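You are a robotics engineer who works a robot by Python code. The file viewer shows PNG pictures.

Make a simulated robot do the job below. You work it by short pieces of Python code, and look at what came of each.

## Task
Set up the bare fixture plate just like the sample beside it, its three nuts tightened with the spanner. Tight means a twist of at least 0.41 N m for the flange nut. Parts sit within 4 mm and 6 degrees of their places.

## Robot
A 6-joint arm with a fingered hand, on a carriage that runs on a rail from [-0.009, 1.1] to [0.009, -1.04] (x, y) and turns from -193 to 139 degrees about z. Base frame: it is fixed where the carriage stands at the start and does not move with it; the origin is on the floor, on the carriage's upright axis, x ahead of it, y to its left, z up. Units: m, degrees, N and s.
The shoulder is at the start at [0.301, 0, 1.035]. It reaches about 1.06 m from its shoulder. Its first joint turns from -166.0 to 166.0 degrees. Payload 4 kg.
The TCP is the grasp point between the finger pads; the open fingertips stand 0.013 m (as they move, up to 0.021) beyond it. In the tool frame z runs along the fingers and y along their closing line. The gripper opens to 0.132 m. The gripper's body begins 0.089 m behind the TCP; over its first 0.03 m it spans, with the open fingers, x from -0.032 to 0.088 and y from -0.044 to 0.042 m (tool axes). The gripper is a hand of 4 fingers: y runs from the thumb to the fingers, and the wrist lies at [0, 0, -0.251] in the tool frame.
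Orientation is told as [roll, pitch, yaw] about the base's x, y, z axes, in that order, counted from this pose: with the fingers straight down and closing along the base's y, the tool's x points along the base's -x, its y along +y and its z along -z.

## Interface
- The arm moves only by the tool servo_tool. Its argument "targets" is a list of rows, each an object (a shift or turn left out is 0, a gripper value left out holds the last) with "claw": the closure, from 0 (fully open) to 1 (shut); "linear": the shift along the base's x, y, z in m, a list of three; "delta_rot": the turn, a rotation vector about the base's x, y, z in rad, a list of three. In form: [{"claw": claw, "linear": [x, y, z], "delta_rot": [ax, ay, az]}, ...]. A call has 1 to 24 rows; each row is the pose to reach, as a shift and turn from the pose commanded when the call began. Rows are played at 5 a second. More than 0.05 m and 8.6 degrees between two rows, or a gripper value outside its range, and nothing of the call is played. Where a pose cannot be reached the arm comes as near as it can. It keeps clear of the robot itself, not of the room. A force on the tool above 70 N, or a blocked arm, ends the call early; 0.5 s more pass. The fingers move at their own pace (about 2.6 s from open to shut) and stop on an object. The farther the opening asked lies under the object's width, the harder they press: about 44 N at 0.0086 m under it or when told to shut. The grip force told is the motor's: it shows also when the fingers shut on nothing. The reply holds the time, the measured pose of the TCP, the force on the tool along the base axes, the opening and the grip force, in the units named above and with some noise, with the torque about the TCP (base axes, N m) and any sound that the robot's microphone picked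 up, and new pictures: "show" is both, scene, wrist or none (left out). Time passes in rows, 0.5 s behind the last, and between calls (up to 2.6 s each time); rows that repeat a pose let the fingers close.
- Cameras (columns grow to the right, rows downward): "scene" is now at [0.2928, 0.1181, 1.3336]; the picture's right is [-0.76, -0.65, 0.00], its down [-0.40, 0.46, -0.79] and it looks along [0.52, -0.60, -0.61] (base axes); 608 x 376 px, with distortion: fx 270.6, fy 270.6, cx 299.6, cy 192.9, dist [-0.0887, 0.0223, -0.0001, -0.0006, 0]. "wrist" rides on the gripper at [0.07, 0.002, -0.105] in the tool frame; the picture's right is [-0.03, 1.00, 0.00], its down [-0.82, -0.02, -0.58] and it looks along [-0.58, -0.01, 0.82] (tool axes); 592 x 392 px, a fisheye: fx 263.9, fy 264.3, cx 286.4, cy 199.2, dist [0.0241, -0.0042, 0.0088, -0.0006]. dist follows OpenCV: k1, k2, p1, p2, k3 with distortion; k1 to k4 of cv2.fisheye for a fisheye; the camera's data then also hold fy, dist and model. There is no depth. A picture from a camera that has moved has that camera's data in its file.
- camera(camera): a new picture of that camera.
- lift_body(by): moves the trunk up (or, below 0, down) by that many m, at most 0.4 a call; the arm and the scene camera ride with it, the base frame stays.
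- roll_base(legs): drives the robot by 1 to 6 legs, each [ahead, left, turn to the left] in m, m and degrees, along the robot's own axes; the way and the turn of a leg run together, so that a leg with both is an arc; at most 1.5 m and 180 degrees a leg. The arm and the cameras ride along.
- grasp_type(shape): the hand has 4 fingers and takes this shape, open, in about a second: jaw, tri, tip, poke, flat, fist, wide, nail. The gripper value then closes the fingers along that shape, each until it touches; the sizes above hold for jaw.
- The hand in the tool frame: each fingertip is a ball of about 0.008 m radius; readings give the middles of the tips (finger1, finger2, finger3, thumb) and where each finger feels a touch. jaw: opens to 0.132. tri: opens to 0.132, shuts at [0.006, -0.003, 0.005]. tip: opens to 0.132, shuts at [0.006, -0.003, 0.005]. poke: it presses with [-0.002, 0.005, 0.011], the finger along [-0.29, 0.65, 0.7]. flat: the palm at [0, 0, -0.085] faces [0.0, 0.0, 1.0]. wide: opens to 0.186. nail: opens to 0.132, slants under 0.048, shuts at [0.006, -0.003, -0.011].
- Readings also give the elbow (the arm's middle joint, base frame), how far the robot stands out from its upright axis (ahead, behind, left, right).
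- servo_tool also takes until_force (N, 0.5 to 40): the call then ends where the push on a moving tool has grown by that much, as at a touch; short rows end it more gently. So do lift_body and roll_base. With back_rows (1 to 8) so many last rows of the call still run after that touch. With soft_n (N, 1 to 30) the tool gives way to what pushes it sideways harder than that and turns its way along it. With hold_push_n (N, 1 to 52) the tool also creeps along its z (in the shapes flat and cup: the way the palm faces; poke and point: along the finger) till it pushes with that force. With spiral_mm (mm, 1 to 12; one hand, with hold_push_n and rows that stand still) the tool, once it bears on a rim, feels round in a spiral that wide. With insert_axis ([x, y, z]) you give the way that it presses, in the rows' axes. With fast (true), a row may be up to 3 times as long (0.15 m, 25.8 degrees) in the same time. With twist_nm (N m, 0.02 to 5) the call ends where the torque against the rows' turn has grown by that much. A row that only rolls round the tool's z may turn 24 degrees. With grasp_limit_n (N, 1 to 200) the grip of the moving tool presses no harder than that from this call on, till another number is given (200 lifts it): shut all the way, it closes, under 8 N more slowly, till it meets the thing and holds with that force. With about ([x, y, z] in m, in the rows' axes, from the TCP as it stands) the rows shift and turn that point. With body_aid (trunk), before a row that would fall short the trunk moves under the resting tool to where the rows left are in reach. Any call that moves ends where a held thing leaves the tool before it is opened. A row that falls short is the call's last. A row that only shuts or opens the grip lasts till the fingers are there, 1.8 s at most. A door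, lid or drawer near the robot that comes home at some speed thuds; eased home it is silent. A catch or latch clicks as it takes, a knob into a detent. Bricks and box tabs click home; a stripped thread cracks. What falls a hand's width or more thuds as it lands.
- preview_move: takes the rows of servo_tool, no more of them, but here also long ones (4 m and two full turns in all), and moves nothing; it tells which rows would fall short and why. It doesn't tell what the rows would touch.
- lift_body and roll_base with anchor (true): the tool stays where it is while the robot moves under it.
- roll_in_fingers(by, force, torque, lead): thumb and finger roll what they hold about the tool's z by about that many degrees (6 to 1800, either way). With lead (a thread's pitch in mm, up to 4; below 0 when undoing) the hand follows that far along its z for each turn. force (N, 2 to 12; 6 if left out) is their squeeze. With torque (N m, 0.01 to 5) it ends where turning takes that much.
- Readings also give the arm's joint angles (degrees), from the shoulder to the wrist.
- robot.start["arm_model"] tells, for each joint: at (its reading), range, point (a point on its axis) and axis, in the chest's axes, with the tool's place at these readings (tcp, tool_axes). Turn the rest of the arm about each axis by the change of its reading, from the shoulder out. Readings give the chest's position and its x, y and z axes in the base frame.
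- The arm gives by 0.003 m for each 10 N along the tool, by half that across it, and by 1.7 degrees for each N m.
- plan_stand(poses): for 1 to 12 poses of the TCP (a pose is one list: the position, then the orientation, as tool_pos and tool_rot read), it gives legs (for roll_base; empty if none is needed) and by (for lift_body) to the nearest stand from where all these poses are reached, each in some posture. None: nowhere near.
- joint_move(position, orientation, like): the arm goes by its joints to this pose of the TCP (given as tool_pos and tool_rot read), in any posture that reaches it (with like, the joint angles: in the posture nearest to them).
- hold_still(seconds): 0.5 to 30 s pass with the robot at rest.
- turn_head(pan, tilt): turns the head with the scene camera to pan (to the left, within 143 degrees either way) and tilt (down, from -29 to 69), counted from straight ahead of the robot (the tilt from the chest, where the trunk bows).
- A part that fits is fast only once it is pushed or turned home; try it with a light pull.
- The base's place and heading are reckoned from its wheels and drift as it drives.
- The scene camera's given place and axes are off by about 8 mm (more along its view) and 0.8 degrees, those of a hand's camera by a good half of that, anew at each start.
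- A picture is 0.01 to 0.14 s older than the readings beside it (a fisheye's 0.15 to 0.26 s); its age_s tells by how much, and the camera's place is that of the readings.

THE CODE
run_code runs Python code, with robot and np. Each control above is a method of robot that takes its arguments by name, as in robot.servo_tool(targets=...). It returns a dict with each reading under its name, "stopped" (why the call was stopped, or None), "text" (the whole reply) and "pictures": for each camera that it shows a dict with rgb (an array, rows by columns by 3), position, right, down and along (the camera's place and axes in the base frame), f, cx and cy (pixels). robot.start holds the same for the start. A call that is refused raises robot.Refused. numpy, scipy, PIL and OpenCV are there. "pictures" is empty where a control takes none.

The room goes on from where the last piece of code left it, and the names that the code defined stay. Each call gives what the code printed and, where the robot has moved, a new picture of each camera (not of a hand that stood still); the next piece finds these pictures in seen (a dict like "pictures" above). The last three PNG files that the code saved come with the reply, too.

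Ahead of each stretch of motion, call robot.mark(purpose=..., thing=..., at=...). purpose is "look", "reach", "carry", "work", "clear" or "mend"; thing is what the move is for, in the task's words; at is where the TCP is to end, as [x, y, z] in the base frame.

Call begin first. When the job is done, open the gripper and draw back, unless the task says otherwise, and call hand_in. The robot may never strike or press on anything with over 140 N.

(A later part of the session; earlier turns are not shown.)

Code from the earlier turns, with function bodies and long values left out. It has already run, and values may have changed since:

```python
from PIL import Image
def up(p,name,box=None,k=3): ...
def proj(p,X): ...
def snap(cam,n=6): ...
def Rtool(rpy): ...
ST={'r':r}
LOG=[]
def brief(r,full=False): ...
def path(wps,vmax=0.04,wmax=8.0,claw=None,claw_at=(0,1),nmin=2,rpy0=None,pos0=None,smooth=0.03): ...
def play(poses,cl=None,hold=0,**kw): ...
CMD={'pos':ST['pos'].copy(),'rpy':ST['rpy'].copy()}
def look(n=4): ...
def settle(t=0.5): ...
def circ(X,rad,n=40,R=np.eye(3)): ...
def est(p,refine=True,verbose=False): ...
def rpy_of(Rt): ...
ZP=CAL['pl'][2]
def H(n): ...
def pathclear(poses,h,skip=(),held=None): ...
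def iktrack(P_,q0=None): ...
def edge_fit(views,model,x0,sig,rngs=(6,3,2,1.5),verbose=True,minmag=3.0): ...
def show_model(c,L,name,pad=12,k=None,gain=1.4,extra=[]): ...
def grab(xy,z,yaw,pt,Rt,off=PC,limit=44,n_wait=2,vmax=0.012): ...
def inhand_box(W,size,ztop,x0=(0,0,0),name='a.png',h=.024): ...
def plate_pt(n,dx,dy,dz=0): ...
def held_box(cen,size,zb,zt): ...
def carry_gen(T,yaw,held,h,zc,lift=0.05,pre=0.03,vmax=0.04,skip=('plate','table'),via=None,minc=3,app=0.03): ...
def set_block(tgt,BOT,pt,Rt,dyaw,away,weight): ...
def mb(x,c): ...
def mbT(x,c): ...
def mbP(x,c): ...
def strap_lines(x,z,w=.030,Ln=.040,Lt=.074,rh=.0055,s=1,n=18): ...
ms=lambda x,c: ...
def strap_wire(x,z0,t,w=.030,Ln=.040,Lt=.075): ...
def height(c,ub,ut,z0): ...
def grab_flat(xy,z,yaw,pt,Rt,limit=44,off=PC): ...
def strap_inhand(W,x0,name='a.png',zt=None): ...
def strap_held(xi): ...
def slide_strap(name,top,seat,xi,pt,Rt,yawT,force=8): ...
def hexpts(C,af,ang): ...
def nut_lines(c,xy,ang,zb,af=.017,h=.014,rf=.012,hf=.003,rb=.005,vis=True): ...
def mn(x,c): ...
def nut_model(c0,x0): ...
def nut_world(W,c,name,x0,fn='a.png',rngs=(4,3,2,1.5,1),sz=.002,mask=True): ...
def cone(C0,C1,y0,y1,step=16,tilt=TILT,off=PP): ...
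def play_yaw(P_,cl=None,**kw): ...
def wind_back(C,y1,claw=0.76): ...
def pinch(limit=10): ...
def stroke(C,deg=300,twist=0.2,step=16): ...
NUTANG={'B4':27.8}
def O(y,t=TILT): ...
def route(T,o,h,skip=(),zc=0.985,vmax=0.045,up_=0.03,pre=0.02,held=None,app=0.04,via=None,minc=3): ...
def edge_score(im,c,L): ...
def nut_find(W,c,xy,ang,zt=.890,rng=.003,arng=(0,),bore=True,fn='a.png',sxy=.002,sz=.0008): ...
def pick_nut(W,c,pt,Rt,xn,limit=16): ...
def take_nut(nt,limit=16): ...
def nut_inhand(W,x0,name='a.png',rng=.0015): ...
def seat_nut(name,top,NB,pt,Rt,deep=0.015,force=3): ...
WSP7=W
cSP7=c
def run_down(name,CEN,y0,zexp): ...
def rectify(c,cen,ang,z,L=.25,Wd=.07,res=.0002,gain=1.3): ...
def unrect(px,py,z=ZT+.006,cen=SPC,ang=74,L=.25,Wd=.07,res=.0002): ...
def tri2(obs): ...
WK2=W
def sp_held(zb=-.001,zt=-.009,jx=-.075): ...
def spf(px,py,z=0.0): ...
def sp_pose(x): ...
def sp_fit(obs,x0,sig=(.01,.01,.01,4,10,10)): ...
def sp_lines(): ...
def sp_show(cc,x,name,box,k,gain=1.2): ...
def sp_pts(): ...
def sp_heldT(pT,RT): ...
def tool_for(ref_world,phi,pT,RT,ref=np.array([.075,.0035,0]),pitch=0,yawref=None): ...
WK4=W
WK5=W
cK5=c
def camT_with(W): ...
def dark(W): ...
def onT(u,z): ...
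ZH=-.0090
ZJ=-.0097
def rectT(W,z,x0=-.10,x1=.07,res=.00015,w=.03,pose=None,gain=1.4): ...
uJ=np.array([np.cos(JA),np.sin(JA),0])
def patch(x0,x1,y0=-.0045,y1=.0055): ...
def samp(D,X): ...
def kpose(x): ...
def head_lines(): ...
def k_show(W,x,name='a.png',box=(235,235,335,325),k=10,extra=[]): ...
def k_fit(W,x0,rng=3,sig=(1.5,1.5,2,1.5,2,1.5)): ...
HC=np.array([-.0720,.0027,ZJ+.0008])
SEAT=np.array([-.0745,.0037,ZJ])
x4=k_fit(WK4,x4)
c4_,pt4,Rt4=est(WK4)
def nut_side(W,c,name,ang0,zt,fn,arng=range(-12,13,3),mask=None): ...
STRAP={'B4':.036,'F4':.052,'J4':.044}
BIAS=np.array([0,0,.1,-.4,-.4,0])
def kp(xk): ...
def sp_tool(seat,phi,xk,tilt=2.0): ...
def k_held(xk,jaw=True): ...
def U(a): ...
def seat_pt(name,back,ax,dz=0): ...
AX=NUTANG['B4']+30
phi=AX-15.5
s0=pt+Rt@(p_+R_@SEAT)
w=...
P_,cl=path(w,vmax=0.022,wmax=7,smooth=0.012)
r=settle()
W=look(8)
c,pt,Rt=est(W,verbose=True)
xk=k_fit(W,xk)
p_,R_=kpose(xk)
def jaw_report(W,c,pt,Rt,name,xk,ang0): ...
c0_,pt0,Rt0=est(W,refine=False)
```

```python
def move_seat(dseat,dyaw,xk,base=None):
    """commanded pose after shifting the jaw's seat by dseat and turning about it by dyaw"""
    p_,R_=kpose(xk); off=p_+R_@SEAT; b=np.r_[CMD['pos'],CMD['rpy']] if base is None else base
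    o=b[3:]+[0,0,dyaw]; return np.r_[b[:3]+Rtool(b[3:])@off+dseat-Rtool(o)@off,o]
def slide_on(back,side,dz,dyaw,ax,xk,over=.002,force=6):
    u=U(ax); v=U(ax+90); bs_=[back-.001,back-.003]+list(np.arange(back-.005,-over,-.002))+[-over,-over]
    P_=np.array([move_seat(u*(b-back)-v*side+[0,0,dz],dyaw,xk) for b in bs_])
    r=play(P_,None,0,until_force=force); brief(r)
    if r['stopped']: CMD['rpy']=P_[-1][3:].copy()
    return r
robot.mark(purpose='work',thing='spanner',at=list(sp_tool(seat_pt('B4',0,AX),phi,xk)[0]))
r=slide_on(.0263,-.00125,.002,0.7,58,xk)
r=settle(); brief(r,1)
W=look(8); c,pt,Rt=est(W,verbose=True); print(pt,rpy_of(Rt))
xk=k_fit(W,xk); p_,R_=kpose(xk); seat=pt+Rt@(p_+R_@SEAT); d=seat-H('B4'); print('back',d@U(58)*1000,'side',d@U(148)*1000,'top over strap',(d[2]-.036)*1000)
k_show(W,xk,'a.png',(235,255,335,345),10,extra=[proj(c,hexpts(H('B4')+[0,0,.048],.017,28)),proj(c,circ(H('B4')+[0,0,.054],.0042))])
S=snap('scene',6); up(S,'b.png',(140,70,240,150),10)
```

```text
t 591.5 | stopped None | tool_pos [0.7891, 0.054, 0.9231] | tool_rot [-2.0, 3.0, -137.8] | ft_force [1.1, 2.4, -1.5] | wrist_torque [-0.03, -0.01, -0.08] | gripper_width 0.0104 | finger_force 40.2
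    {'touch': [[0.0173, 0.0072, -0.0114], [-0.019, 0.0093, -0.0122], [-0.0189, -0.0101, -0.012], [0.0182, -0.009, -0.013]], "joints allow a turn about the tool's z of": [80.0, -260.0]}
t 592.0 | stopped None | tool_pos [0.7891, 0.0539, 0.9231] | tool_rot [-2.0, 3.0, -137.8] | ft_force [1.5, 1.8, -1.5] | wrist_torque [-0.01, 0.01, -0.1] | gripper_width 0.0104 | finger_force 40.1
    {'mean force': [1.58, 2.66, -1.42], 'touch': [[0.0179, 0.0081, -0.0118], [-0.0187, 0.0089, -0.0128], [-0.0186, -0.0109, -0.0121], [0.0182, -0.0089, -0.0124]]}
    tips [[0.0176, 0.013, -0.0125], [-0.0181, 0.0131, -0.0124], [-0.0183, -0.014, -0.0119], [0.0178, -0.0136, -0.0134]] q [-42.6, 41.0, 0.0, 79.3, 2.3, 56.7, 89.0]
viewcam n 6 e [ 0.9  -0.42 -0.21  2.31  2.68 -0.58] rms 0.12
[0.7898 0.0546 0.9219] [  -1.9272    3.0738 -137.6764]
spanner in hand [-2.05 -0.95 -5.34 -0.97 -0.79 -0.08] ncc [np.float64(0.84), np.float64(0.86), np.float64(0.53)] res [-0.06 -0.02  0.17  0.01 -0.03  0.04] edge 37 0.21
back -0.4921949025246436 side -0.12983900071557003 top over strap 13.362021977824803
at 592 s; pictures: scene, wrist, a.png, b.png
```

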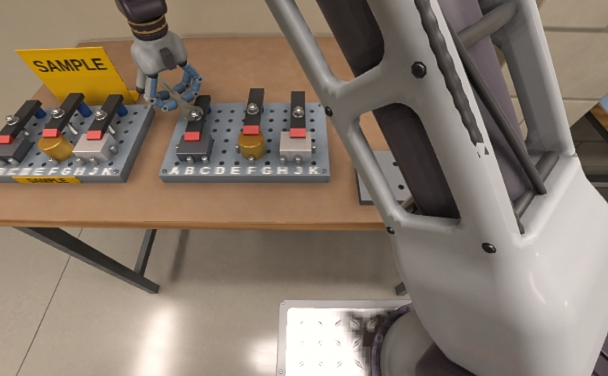

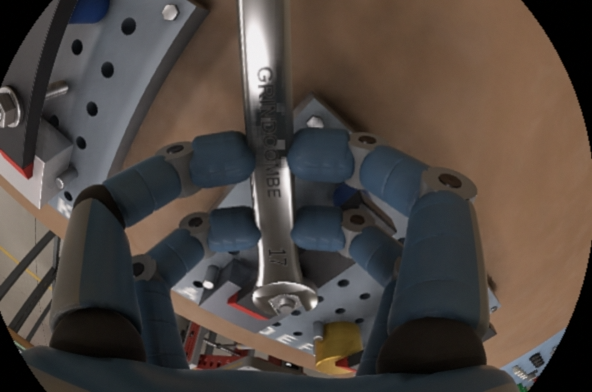

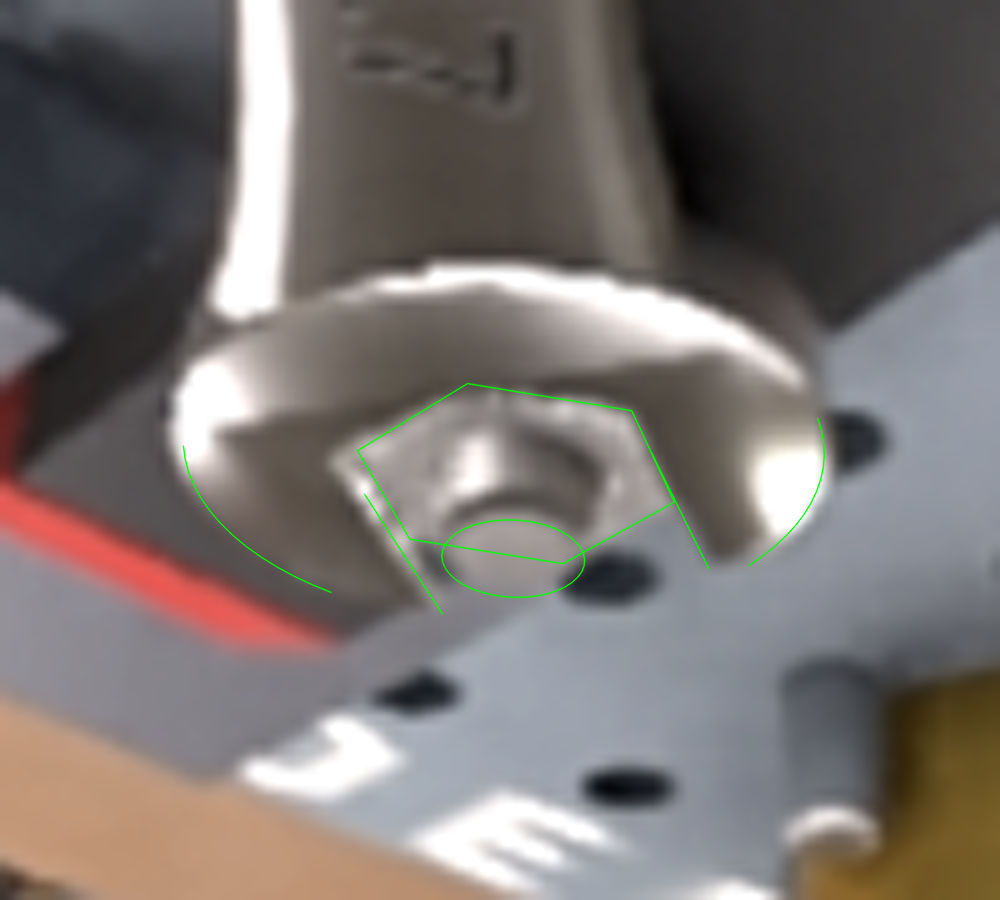

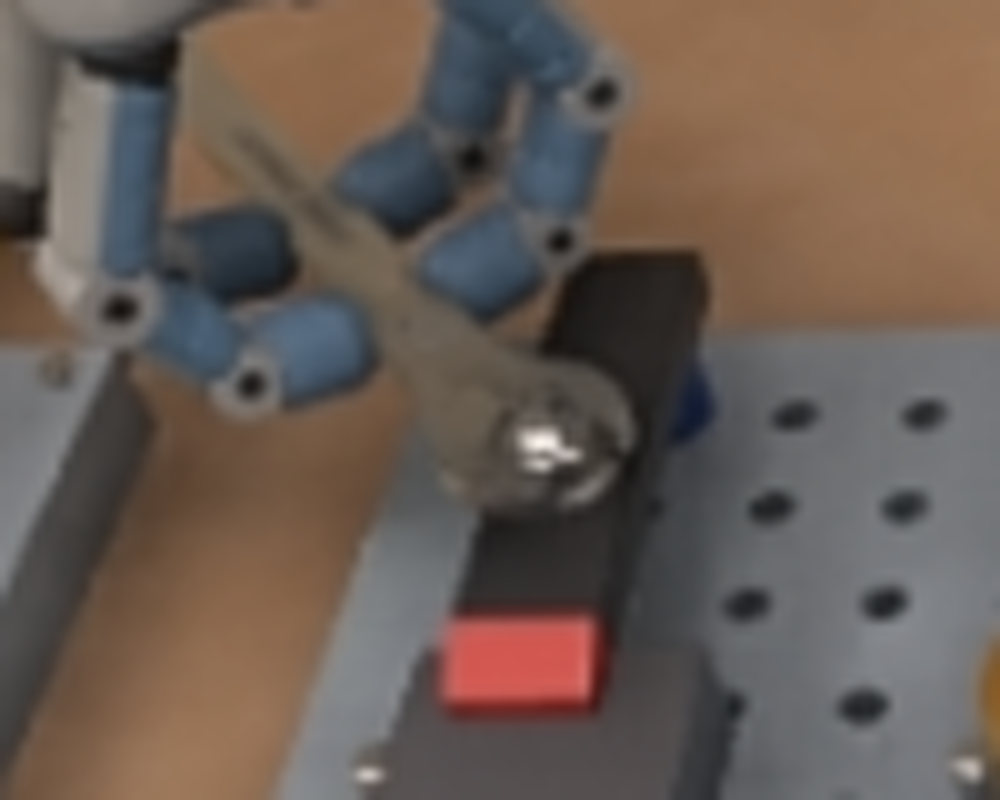

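```python
def nut_torque(name,r,n=1):
    F=np.array(r.get('mean force',r['ft_force'])); rr=np.array(r['tool_pos'])-H(name); return r['wrist_torque'][2]+rr[0]*F[1]-rr[1]*F[0]
def read_torque(name,r0=None,n=6):
    v=[]; F=[]
    for i in range(n):
        rc=robot.camera(camera='scene')
        if 'ft_force' not in rc: break
        rr=np.array(rc['tool_pos'])-H(name); f=np.array(rc['ft_force']); F.append(np.r_[f,rc['wrist_torque']]); v.append(rc['wrist_torque'][2]+rr[0]*f[1]-rr[1]*f[0])
    if v: print('twist %.3f +- %.3f'%(np.mean(v),np.std(v)/np.sqrt(len(v))),'wrench',np.round(np.mean(F,0),2))
    return np.mean(v) if v else None
def turn(name,deg,xk,step=2.0,hold=2,**kw):
    n=int(np.ceil(deg/step)); P_=np.array([move_seat(0,-deg*(i+1)/n,xk) for i in range(n)])
    r=play(P_,None,hold,**kw); brief(r); print('twist on nut %.2f'%nut_torque(name,r),'heard' if 'sound' in r['text'] else ''); return r
print(list(robot.camera(camera='scene').keys()))
read_torque('B4')
r=turn('B4',10,xk,twist_nm=0.7); read_torque('B4',n=12)
r=settle(); print(nut_torque('B4',r)); brief(r,1)
W=look(8); c,pt,Rt=est(W,verbose=True); xk2=k_fit(W,xk); p_,R_=kpose(xk2); ax=Rt@R_@uJ; a=np.degrees(np.arctan2(ax[1],ax[0])); print('jaw axis',a)
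k_show(W,xk2,'a.png',(235,255,335,345),10,extra=[proj(c,hexpts(H('B4')+[0,0,.048],.017,a-30))])
```

```text
['stopped', 'text', 'taken', 'pictures']
t 593.5 | stopped None | tool_pos [0.7962, 0.0456, 0.9215] | tool_rot [-1.7, 2.9, -147.6] | ft_force [0.6, 5.3, -1.4] | wrist_torque [-0.06, 0.02, 0.05] | gripper_width 0.0105 | finger_force 39.9
    {'mean force': [1.1, 5.48, -0.89], 'touch': [[0.0189, 0.0084, -0.0123], [-0.0189, 0.0092, -0.0118], [-0.0192, -0.0102, -0.0118], [0.0176, -0.0096, -0.0131]], "joints allow a turn about the tool's z of": [70.0, -270.0]}
twist on nut 0.34 
0.3211333399527676
t 594.0 | stopped None | tool_pos [0.7962, 0.0456, 0.9215] | tool_rot [-1.7, 2.9, -147.7] | ft_force [0.2, 4.8, -0.9] | wrist_torque [-0.06, 0.02, 0.04] | gripper_width 0.0105 | finger_force 40.6
    {'mean force': [1.02, 5.35, -1.04], 'touch': [[0.0182, 0.0081, -0.0121], [-0.0191, 0.0093, -0.0116], [-0.0192, -0.0108, -0.0119], [0.0181, -0.0105, -0.0131]]}
    tips [[0.0174, 0.0116, -0.0124], [-0.0181, 0.0131, -0.0124], [-0.0183, -0.014, -0.0119], [0.0178, -0.0136, -0.0134]] q [-41.7, 40.9, 0.0, 79.7, 1.6, 56.3, 98.3]
viewcam n 5 e [ 0.2  -0.37  0.25  1.96  1.4  -1.15] rms 0.075
spanner in hand [-1.94 -1.08 -5.31 -0.16 -0.79 -0.4 ] ncc [np.float64(0.89), np.float64(0.8), np.float64(0.75)] res [ 0.    0.01  0.04 -0.09 -0.34  0.36] edge 36 0.38
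jaw axis 48.43195857744417
at 594 s; pictures: scene, wrist, a.png
```

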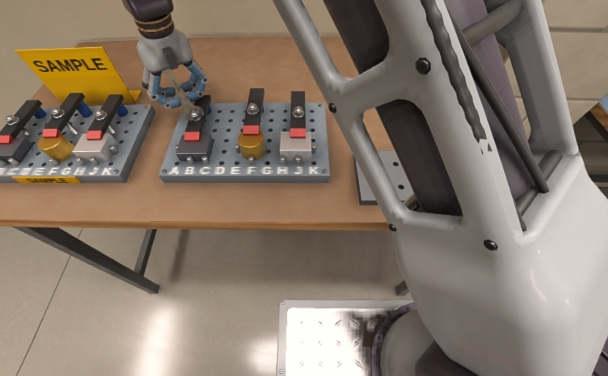

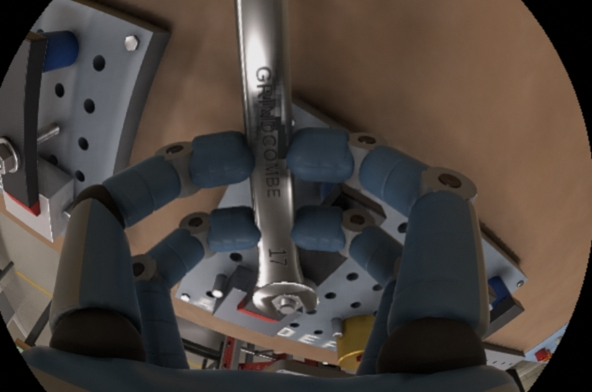

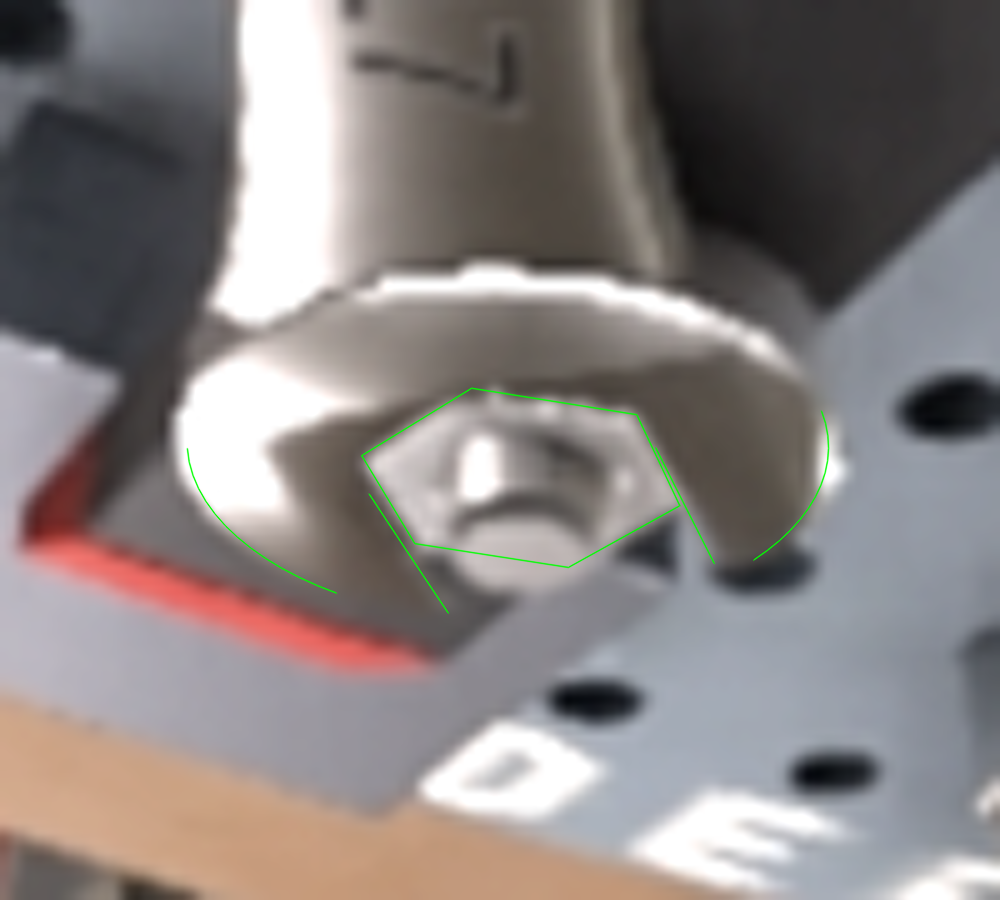

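```python
r=turn('B4',6,xk,step=1.5,hold=3,twist_nm=0.5)
r=settle(); print(nut_torque('B4',r)); brief(r,1)
W=look(8); c,pt,Rt=est(W,verbose=True); xk2=k_fit(W,xk); p_,R_=kpose(xk2); ax=Rt@R_@uJ; a=np.degrees(np.arctan2(ax[1],ax[0])); print('jaw axis',a)
k_show(W,xk2,'a.png',(235,255,335,345),10,extra=[proj(c,hexpts(H('B4')+[0,0,.048],.017,a-30))])
```

```text
t 595.6 | stopped None | tool_pos [0.8017, 0.0377, 0.9223] | tool_rot [-1.7, 2.9, -153.7] | ft_force [1.0, 4.8, -0.4] | wrist_torque [-0.09, 0.03, 0.11] | gripper_width 0.0104 | finger_force 40.1
    {'mean force': [0.86, 5.58, -1.12], 'touch': [[0.0184, 0.008, -0.0124], [-0.019, 0.0094, -0.0116], [-0.0191, -0.0094, -0.0124], [0.0192, -0.0098, -0.0133]], "joints allow a turn about the tool's z of": [60.0, -270.0]}
twist on nut 0.45 
0.4331931622657843
t 596.1 | stopped None | tool_pos [0.8017, 0.0377, 0.9223] | tool_rot [-1.7, 2.9, -153.7] | ft_force [0.5, 5.7, -0.9] | wrist_torque [-0.11, 0.01, 0.09] | gripper_width 0.0104 | finger_force 40.2
    {'mean force': [1.04, 5.73, -1.22], 'touch': [[0.0182, 0.0082, -0.0126], [-0.0182, 0.0092, -0.0114], [-0.0198, -0.0102, -0.012], [0.0183, -0.0099, -0.013]]}
    tips [[0.0174, 0.0116, -0.0124], [-0.0187, 0.0136, -0.0125], [-0.0183, -0.014, -0.0119], [0.0185, -0.0146, -0.0126]] q [-41.2, 40.5, 0.0, 80.2, 1.2, 56.0, 104.1]
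viewcam n 7 e [ 0.32 -0.   -0.32 -0.38  0.21 -0.27] rms 0.072
spanner in hand [-1.86 -0.99 -5.32 -0.61 -0.52 -0.39] ncc [np.float64(0.74), np.float64(0.86), np.float64(0.83)] res [ 0.01  0.01  0.03 -0.09 -0.31  0.52] edge 36 0.23
jaw axis 42.3022565288841
at 596 s; pictures: scene, wrist, a.png
```

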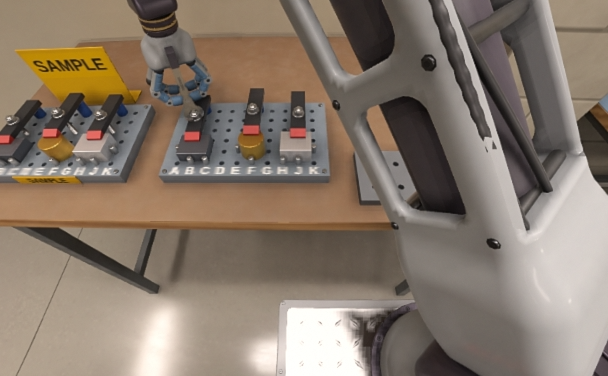

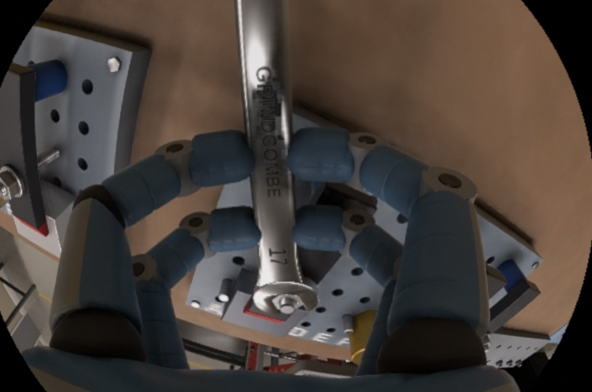

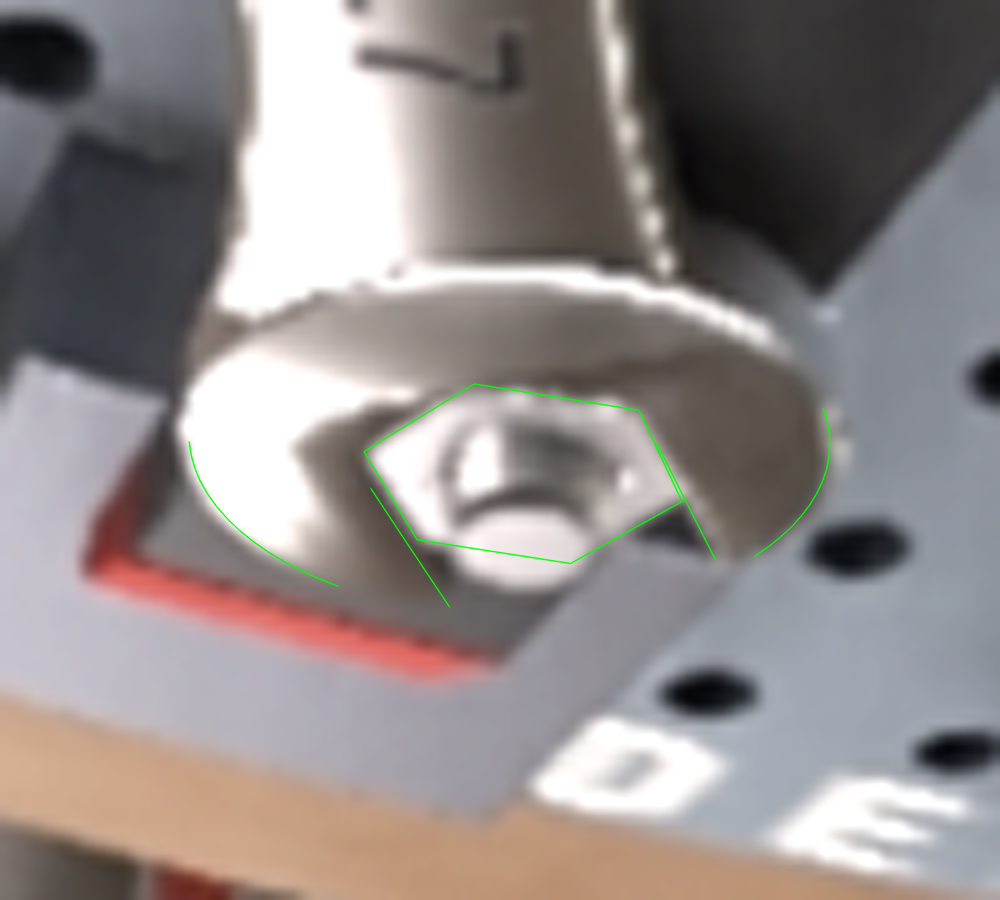

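```python
r=turn('B4',9,xk,step=1.8,hold=3,twist_nm=0.5); print([l for l in r['text'].split('\n') if 'sound' in l or 'hear' in l])
r=settle(); print(nut_torque('B4',r)); brief(r,1)
W=look(8); c,pt,Rt=est(W,verbose=True); xk2=k_fit(W,xk); p_,R_=kpose(xk2); ax=Rt@R_@uJ; a=np.degrees(np.arctan2(ax[1],ax[0])); print('jaw axis',a)
k_show(W,xk2,'a.png',(235,255,335,345),10,extra=[proj(c,hexpts(H('B4')+[0,0,.048],.017,a-30))])
```

```text
t 597.8 | stopped None | tool_pos [0.8064, 0.0275, 0.9226] | tool_rot [-1.7, 3.0, -162.5] | ft_force [-0.7, 6.3, -0.5] | wrist_torque [-0.11, -0.01, 0.09] | gripper_width 0.0102 | finger_force 40.0
    {'mean force': [0.04, 6.02, -0.77], 'touch': [[0.0178, 0.0072, -0.0119], [-0.0187, 0.0092, -0.0132], [-0.0194, -0.01, -0.0128], [0.0196, -0.0106, -0.0124]], "joints allow a turn about the tool's z of": [60.0, -280.0]}
twist on nut 0.52 
[]
0.5081966729669108
t 598.3 | stopped None | tool_pos [0.8064, 0.0275, 0.9226] | tool_rot [-1.7, 3.0, -162.5] | ft_force [-0.4, 6.3, -0.4] | wrist_torque [-0.08, 0.02, 0.07] | gripper_width 0.0102 | finger_force 39.8
    {'mean force': [-0.38, 6.0, -1.08], 'touch': [[0.0179, 0.0075, -0.0123], [-0.0196, 0.009, -0.0118], [-0.0185, -0.0104, -0.012], [0.019, -0.0097, -0.013]]}
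    tips [[0.0174, 0.0116, -0.0124], [-0.0187, 0.0136, -0.0125], [-0.0183, -0.014, -0.0119], [0.0185, -0.0146, -0.0126]] q [-40.4, 40.1, 0.0, 81.1, 0.6, 55.3, 112.4]
viewcam n 6 e [ 0.69 -0.53  0.18  0.62  0.79  0.35] rms 0.053
spanner in hand [-1.9  -0.89 -5.32 -0.61 -0.56 -0.69] ncc [np.float64(0.74), np.float64(0.87), np.float64(0.87)] res [-0.05  0.    0.24 -0.09 -0.05  0.36] edge 35 0.26
jaw axis 33.77219301784849
at 598 s; pictures: scene, wrist, a.png
```

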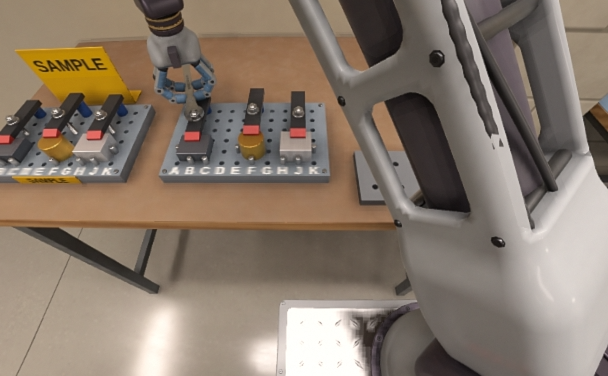

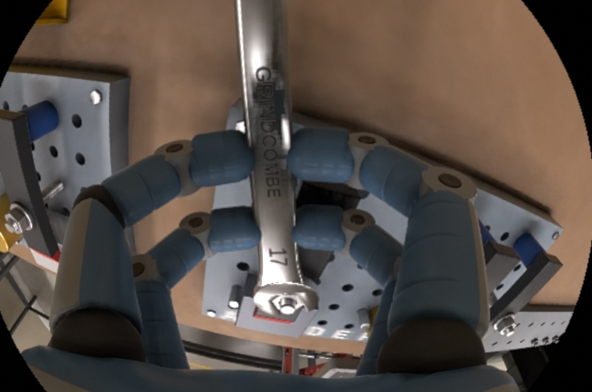

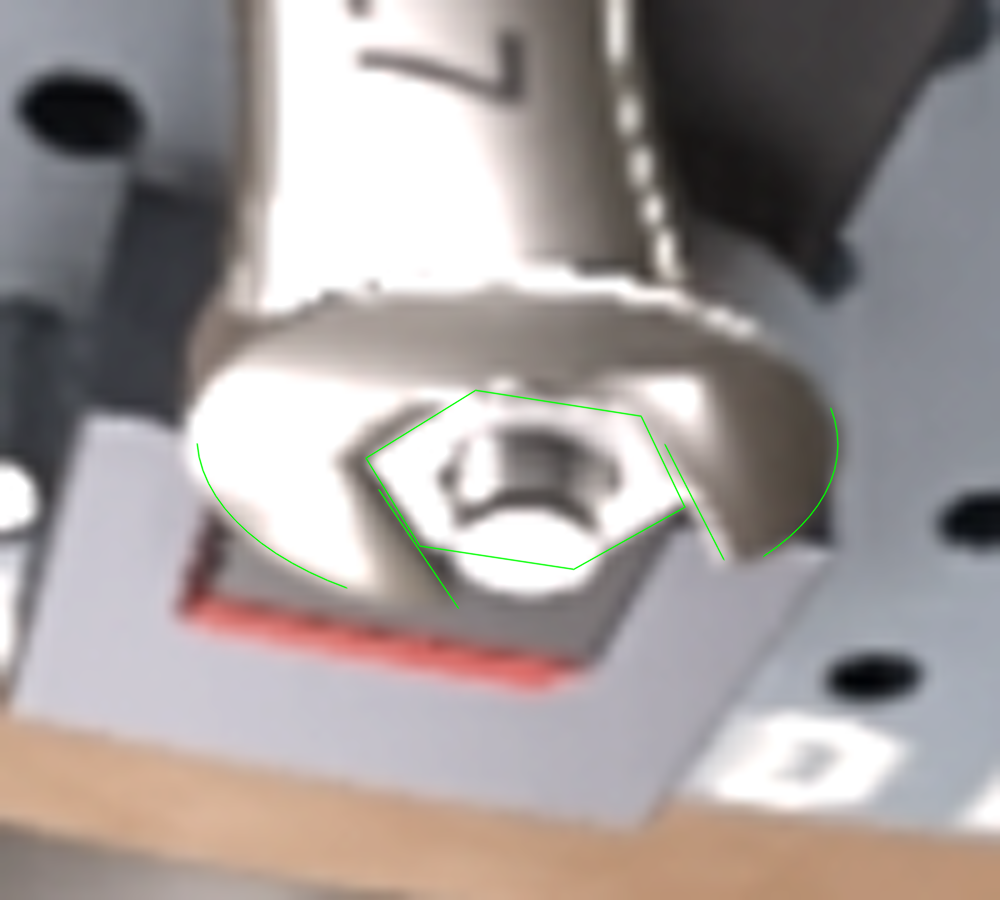

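```python
r=turn('B4',7,xk,step=1.8,hold=3,twist_nm=0.5); print(r['text'])
r=settle(); print(nut_torque('B4',r)); brief(r,1)
```

```text
t 599.8 | stopped None | tool_pos [0.8104, 0.0196, 0.9223] | tool_rot [-1.6, 3.0, -169.5] | ft_force [1.3, 8.0, -1.0] | wrist_torque [-0.15, 0.08, 0.07] | gripper_width 0.0102 | finger_force 40.5
    {'mean force': [1.33, 7.43, -0.74], 'touch': [[0.018, 0.0089, -0.012], [-0.0191, 0.0089, -0.0116], [-0.0192, -0.0099, -0.012], [0.0191, -0.0099, -0.0124]], "joints allow a turn about the tool's z of": [50.0, -290.0]}
twist on nut 0.60 
t: 599.8
tool_pos: [0.8104, 0.0196, 0.9223]
tool_rot: [-1.6, 3.0, -169.5]
ft_force: [1.3, 8.0, -1.0]
mean force: [1.33, 7.43, -0.74]
wrist_torque: [-0.15, 0.08, 0.07]
gripper_width: 0.0102
finger_force: 40.5
shape: nail
fingertips: [[0.0174, 0.0116, -0.0124], [-0.0176, 0.0136, -0.0123], [-0.0183, -0.014, -0.0119], [0.0185, -0.0146, -0.0126]]
touch: [[0.018, 0.0089, -0.012], [-0.0191, 0.0089, -0.0116], [-0.0192, -0.0099, -0.012], [0.0191, -0.0099, -0.0124]]
joint angles: [-39.8, 39.6, 0.0, 82.0, 0.0, 55.0, 119.2]
elbow: [0.5323, -0.2083, 1.3369]
joints allow a turn about the tool's z of: [50.0, -290.0]
trunk travel left (down, up): [-0.35, 0.278]
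robot x, y, heading: [0.0027, -0.4003, -0.0]
stands out: [0.895, 0.3, 1.732, 0.87]
chest position: [0.3032, -0.3998, 1.0348]
chest axes: [[1.0, -0.0013, 0.0], [0.0013, 1.0, -0.0002], [0.0, 0.0002, 1.0]]
head pan, tilt: [0.0, 57.9]
0.6911090444351364
t 600.3 | stopped None | tool_pos [0.8104, 0.0196, 0.9223] | tool_rot [-1.6, 3.0, -169.5] | ft_force [1.0, 7.9, -0.2] | wrist_torque [-0.15, 0.04, 0.1] | gripper_width 0.0102 | finger_force 40.2
    {'mean force': [1.28, 8.17, -0.6], 'touch': [[0.0177, 0.0077, -0.012], [-0.019, 0.0087, -0.0117], [-0.0189, -0.009, -0.0119], [0.0184, -0.0099, -0.013]]}
    tips [[0.0174, 0.0116, -0.0124], [-0.0176, 0.0136, -0.0123], [-0.0183, -0.014, -0.0119], [0.0185, -0.0146, -0.0126]] q [-39.8, 39.6, 0.0, 82.0, 0.0, 55.0, 119.2]
at 600 s; pictures: scene, wrist
```

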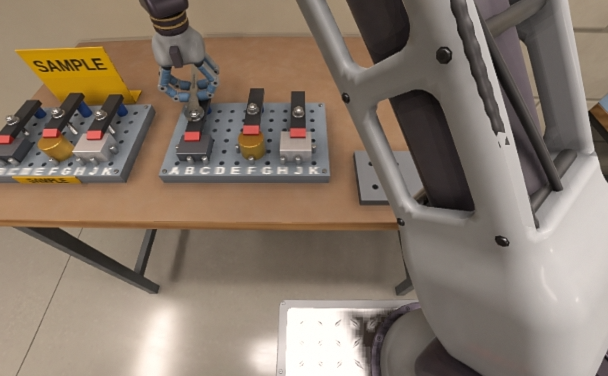

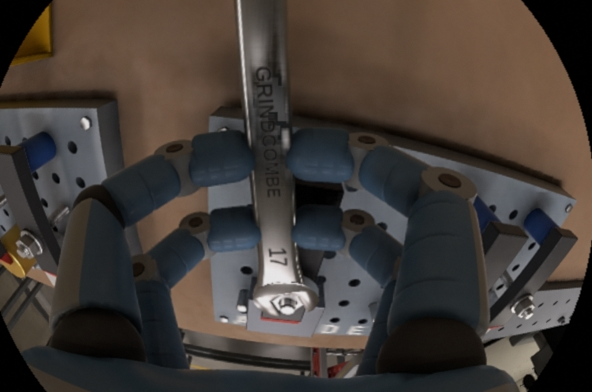

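```python
TWIST={'B4':0.64}
def off_nut(ax,xk):
    return [move_seat(0,1.5,xk),move_seat(U(ax)*.001,3,xk),move_seat(U(ax)*.003+[0,0,.002],3,xk),move_seat(U(ax)*.006+[0,0,.007],3,xk)]
def next_nut(name,AX,ax_now,xk,ztop,corr=np.zeros(3)):
    E=off_nut(ax_now,xk); phi=AX-15.5; p_,R_=kpose(xk); off=p_+R_@SEAT; s0=E[-1][:3]+Rtool(E[-1][3:])@off; ph0=E[-1][5]+180
    w=[sp_tool(np.r_[(s0+U(ax_now)*.018)[:2],ZP+ztop],ph0,xk),sp_tool(np.r_[seat_pt(name,.032,AX)[:2],ZP+ztop]+corr,phi,xk),sp_tool(seat_pt(name,.027,AX)+corr,phi,xk)]
    P_,cl=path(w,vmax=0.02,wmax=7,smooth=0.01,pos0=E[-1][:3],rpy0=E[-1][3:]); P_=np.vstack([E,P_])
    sv=dict(CMD); CMD['pos']=P_[5][:3]; CMD['rpy']=P_[5][3:]; cl_=pathclear(P_[6:],.014,('table',),k_held(xk)); CMD.update(sv)
    print(len(P_),cl_,iktrack(P_[::6])); return P_,cl_
xk=xk2.copy(); xk[3]=-0.9; xk[5]=-0.2
AX=NUTANG['F4']-30
P_,cl_=next_nut('F4',AX,26.5,xk,.078,np.array([0,0,.001])); assert cl_[0][0]>1.2
robot.mark(purpose='carry',thing='spanner',at=list(sp_tool(seat_pt('F4',0,AX),AX-15.5,xk)[0]))
r=play(P_,None,until_force=12) if False else play(P_[:5],None,until_force=14)
brief(r); assert not r['stopped']
r=play(P_[5:]); r=settle(); brief(r,1)
W=look(8); c,pt,Rt=est(W,verbose=True); print(pt,rpy_of(Rt))
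xk=k_fit(W,xk); p_,R_=kpose(xk); d=pt+Rt@(p_+R_@SEAT)-H('F4'); print('by grid: back',d@U(AX)*1000,'side',d@U(AX+90)*1000,'top over strap',(d[2]-STRAP['F4'])*1000)
xn,seat,a=jaw_report(W,c,pt,Rt,'F4',xk,45.5)
```

```text
15 [(5.2, 'held-nutF4'), (5.8, 'held-nutF4'), (6.3, 'held-nutF4')] [[-40.  39.  82.   0.  55. 118.]
 [-38.  41.  75.  -1.  62. 117.]
 [-29.  34.  88.  -1.  56. 119.]]
t 602.0 | stopped None | tool_pos [0.817, 0.0253, 0.9328] | tool_rot [-1.4, 2.7, -166.8] | ft_force [1.3, 0.0, -1.4] | wrist_torque [0.0, 0.02, 0.0] | gripper_width 0.009 | finger_force 40.3
    {'touch': [[0.018, 0.0089, -0.0119], [-0.0187, 0.0091, -0.0106], [-0.0187, -0.0098, -0.012], [0.0198, -0.0081, -0.0134]], "joints allow a turn about the tool's z of": [50.0, -280.0]}
t 605.0 | stopped None | tool_pos [0.8397, -0.1098, 0.9376] | tool_rot [-0.7, 1.8, 179.9] | ft_force [0.0, -0.5, -0.4] | wrist_torque [0.03, -0.01, 0.04] | gripper_width 0.0089 | finger_force 39.9
    {'mean force': [-0.2, 0.19, -1.15], 'touch': [[0.0186, 0.009, -0.0122], [-0.0194, 0.0091, -0.0113], [-0.0189, -0.01, -0.0128], [0.0194, -0.0086, -0.0133]]}
    tips [[0.018, 0.0135, -0.0107], [-0.0177, 0.0133, -0.011], [-0.018, -0.0143, -0.013], [0.0192, -0.0136, -0.014]] q [-28.8, 33.7, 0.0, 90.5, -0.4, 53.9, 119.0]
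viewcam n 4 e [ 0.28 -0.51  0.32  1.05  0.37  0.21] rms 0.038
[ 0.8403 -0.1106  0.9357] [ -0.6637   1.812  179.8971]
spanner in hand [-1.96 -0.17 -5.1   0.97 -0.35  0.44] ncc [np.float64(0.73), np.float64(0.81), np.float64(0.82)] res [-0.03  0.01  0.11 -0.1  -0.11  1.18] edge 31 0.4
by grid: back 27.87446361647273 side -1.6823117037823114 top over strap 11.97152374447124
edge fit n 71 med res 0.26
F4 off [0.4996 0.01  ] ang 44.787345977487576 top 64.14252353914007
jaw axis 15.0 nut axis 14.8 | back 27.4 side -1.30 seat top over strap 11.9
at 605 s; pictures: scene, wrist, b.png, a.png
```

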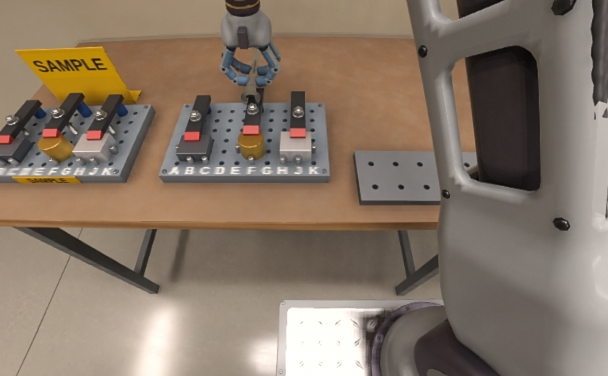

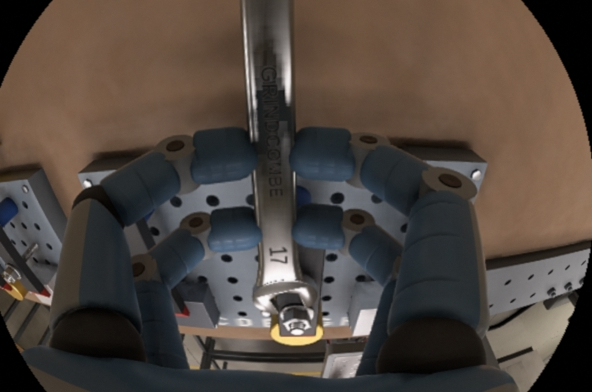

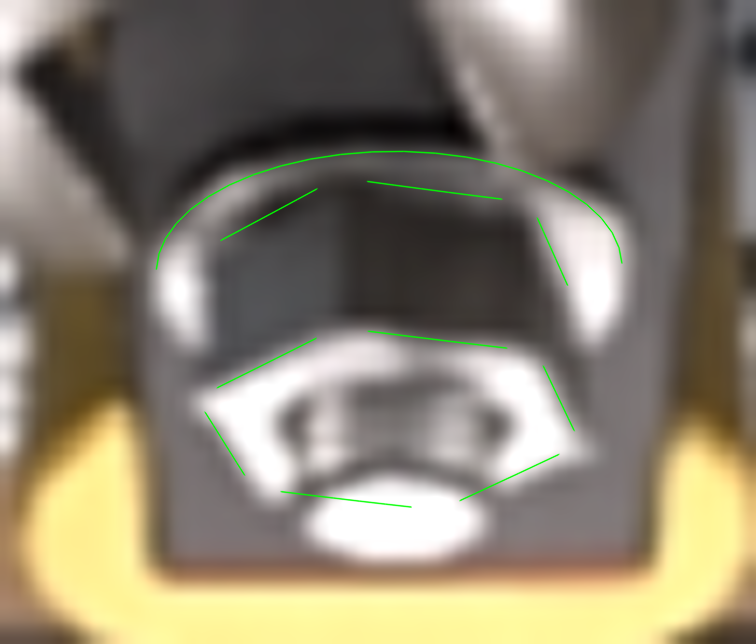

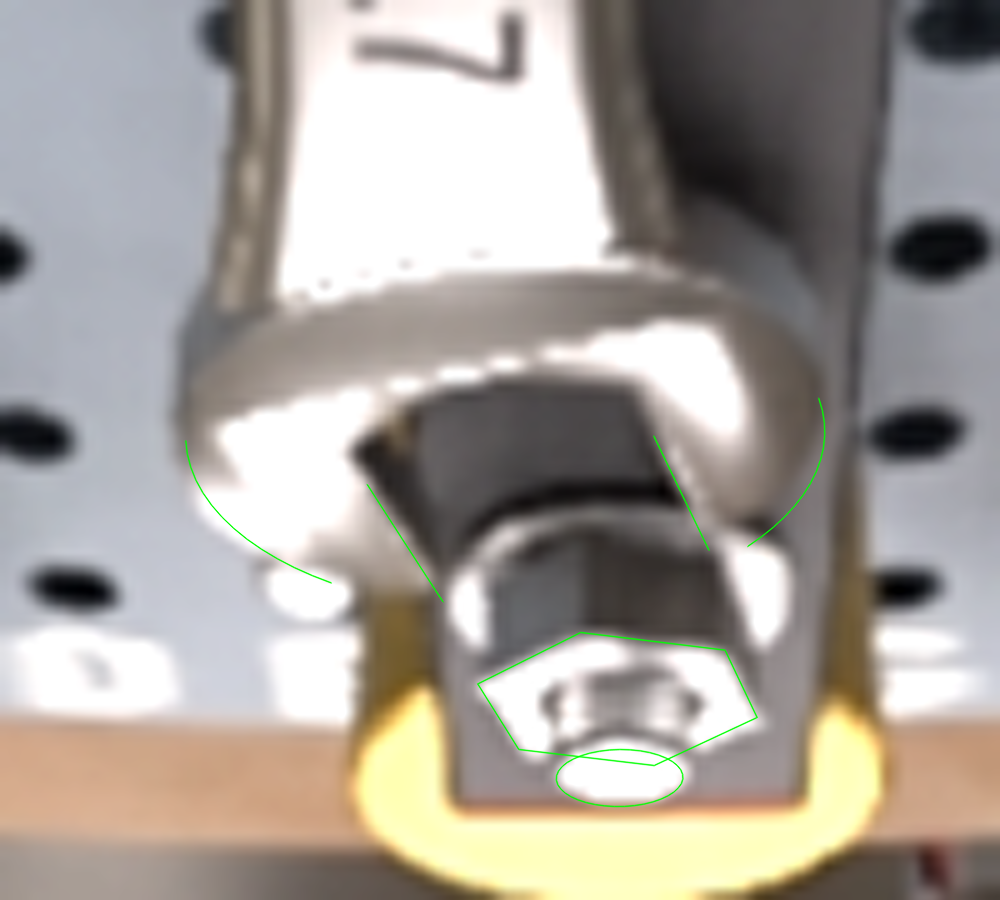

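```python
W=look(12); c,pt,Rt=est(W)
for s_ in(3,8):
    x_=k_fit(W,np.r_[xk[:3],4,xk[4:]],sig=(1.5,1.5,2,s_,2,1.5))
k_show(W,x_,'a.png',(235,235,335,345),9)
Image.fromarray(np.vstack([rectT(WK2,ZJ),rectT(W,ZJ,pose=kpose(x_),gain=1.1),rectT(W,ZJ,pose=kpose(xk),gain=1.1)])).save('b.png')
for l in LOG[-12:]: print(l['t'],np.array(l['fingertips'])[:,2],np.array([t[2] for t in l['touch']]),l['gripper_width'])
```

```text
spanner in hand [-1.9  -0.2  -5.16  3.4   0.    0.53] ncc [np.float64(0.72), np.float64(0.82), np.float64(0.83)] res [ 0.01  0.    0.04 -0.08 -0.31  0.91] edge 38 0.34
spanner in hand [-1.91 -0.2  -5.14  3.4  -0.    0.53] ncc [np.float64(0.72), np.float64(0.82), np.float64(0.83)] res [ 0.01  0.    0.03 -0.08 -0.31  0.9 ] edge 38 0.34
592.0 [-0.0125 -0.0124 -0.0119 -0.0134] [-0.0118 -0.0128 -0.0121 -0.0124] 0.0104
593.5 [-0.0124 -0.0124 -0.0119 -0.0134] [-0.0123 -0.0118 -0.0118 -0.0131] 0.0105
594.0 [-0.0124 -0.0124 -0.0119 -0.0134] [-0.0121 -0.0116 -0.0119 -0.0131] 0.0105
595.6 [-0.0124 -0.0125 -0.0119 -0.0126] [-0.0124 -0.0116 -0.0124 -0.0133] 0.0104
596.1 [-0.0124 -0.0125 -0.0119 -0.0126] [-0.0126 -0.0114 -0.012  -0.013 ] 0.0104
597.8 [-0.0124 -0.0125 -0.0119 -0.0126] [-0.0119 -0.0132 -0.0128 -0.0124] 0.0102
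598.3 [-0.0124 -0.0125 -0.0119 -0.0126] [-0.0123 -0.0118 -0.012  -0.013 ] 0.0102
599.8 [-0.0124 -0.0123 -0.0119 -0.0126] [-0.012  -0.0116 -0.012  -0.0124] 0.0102
600.3 [-0.0124 -0.0123 -0.0119 -0.0126] [-0.012  -0.0117 -0.0119 -0.013 ] 0.0102
602.0 [-0.0109 -0.011  -0.013  -0.014 ] [-0.0119 -0.0106 -0.012  -0.0134] 0.009
604.5 [-0.0107 -0.011  -0.013  -0.014 ] [-0.012  -0.0109 -0.0125 -0.0131] 0.0089
605.0 [-0.0107 -0.011  -0.013  -0.014 ] [-0.0122 -0.0113 -0.0128 -0.0133] 0.0089
at 605 s; pictures: a.png, b.png
```

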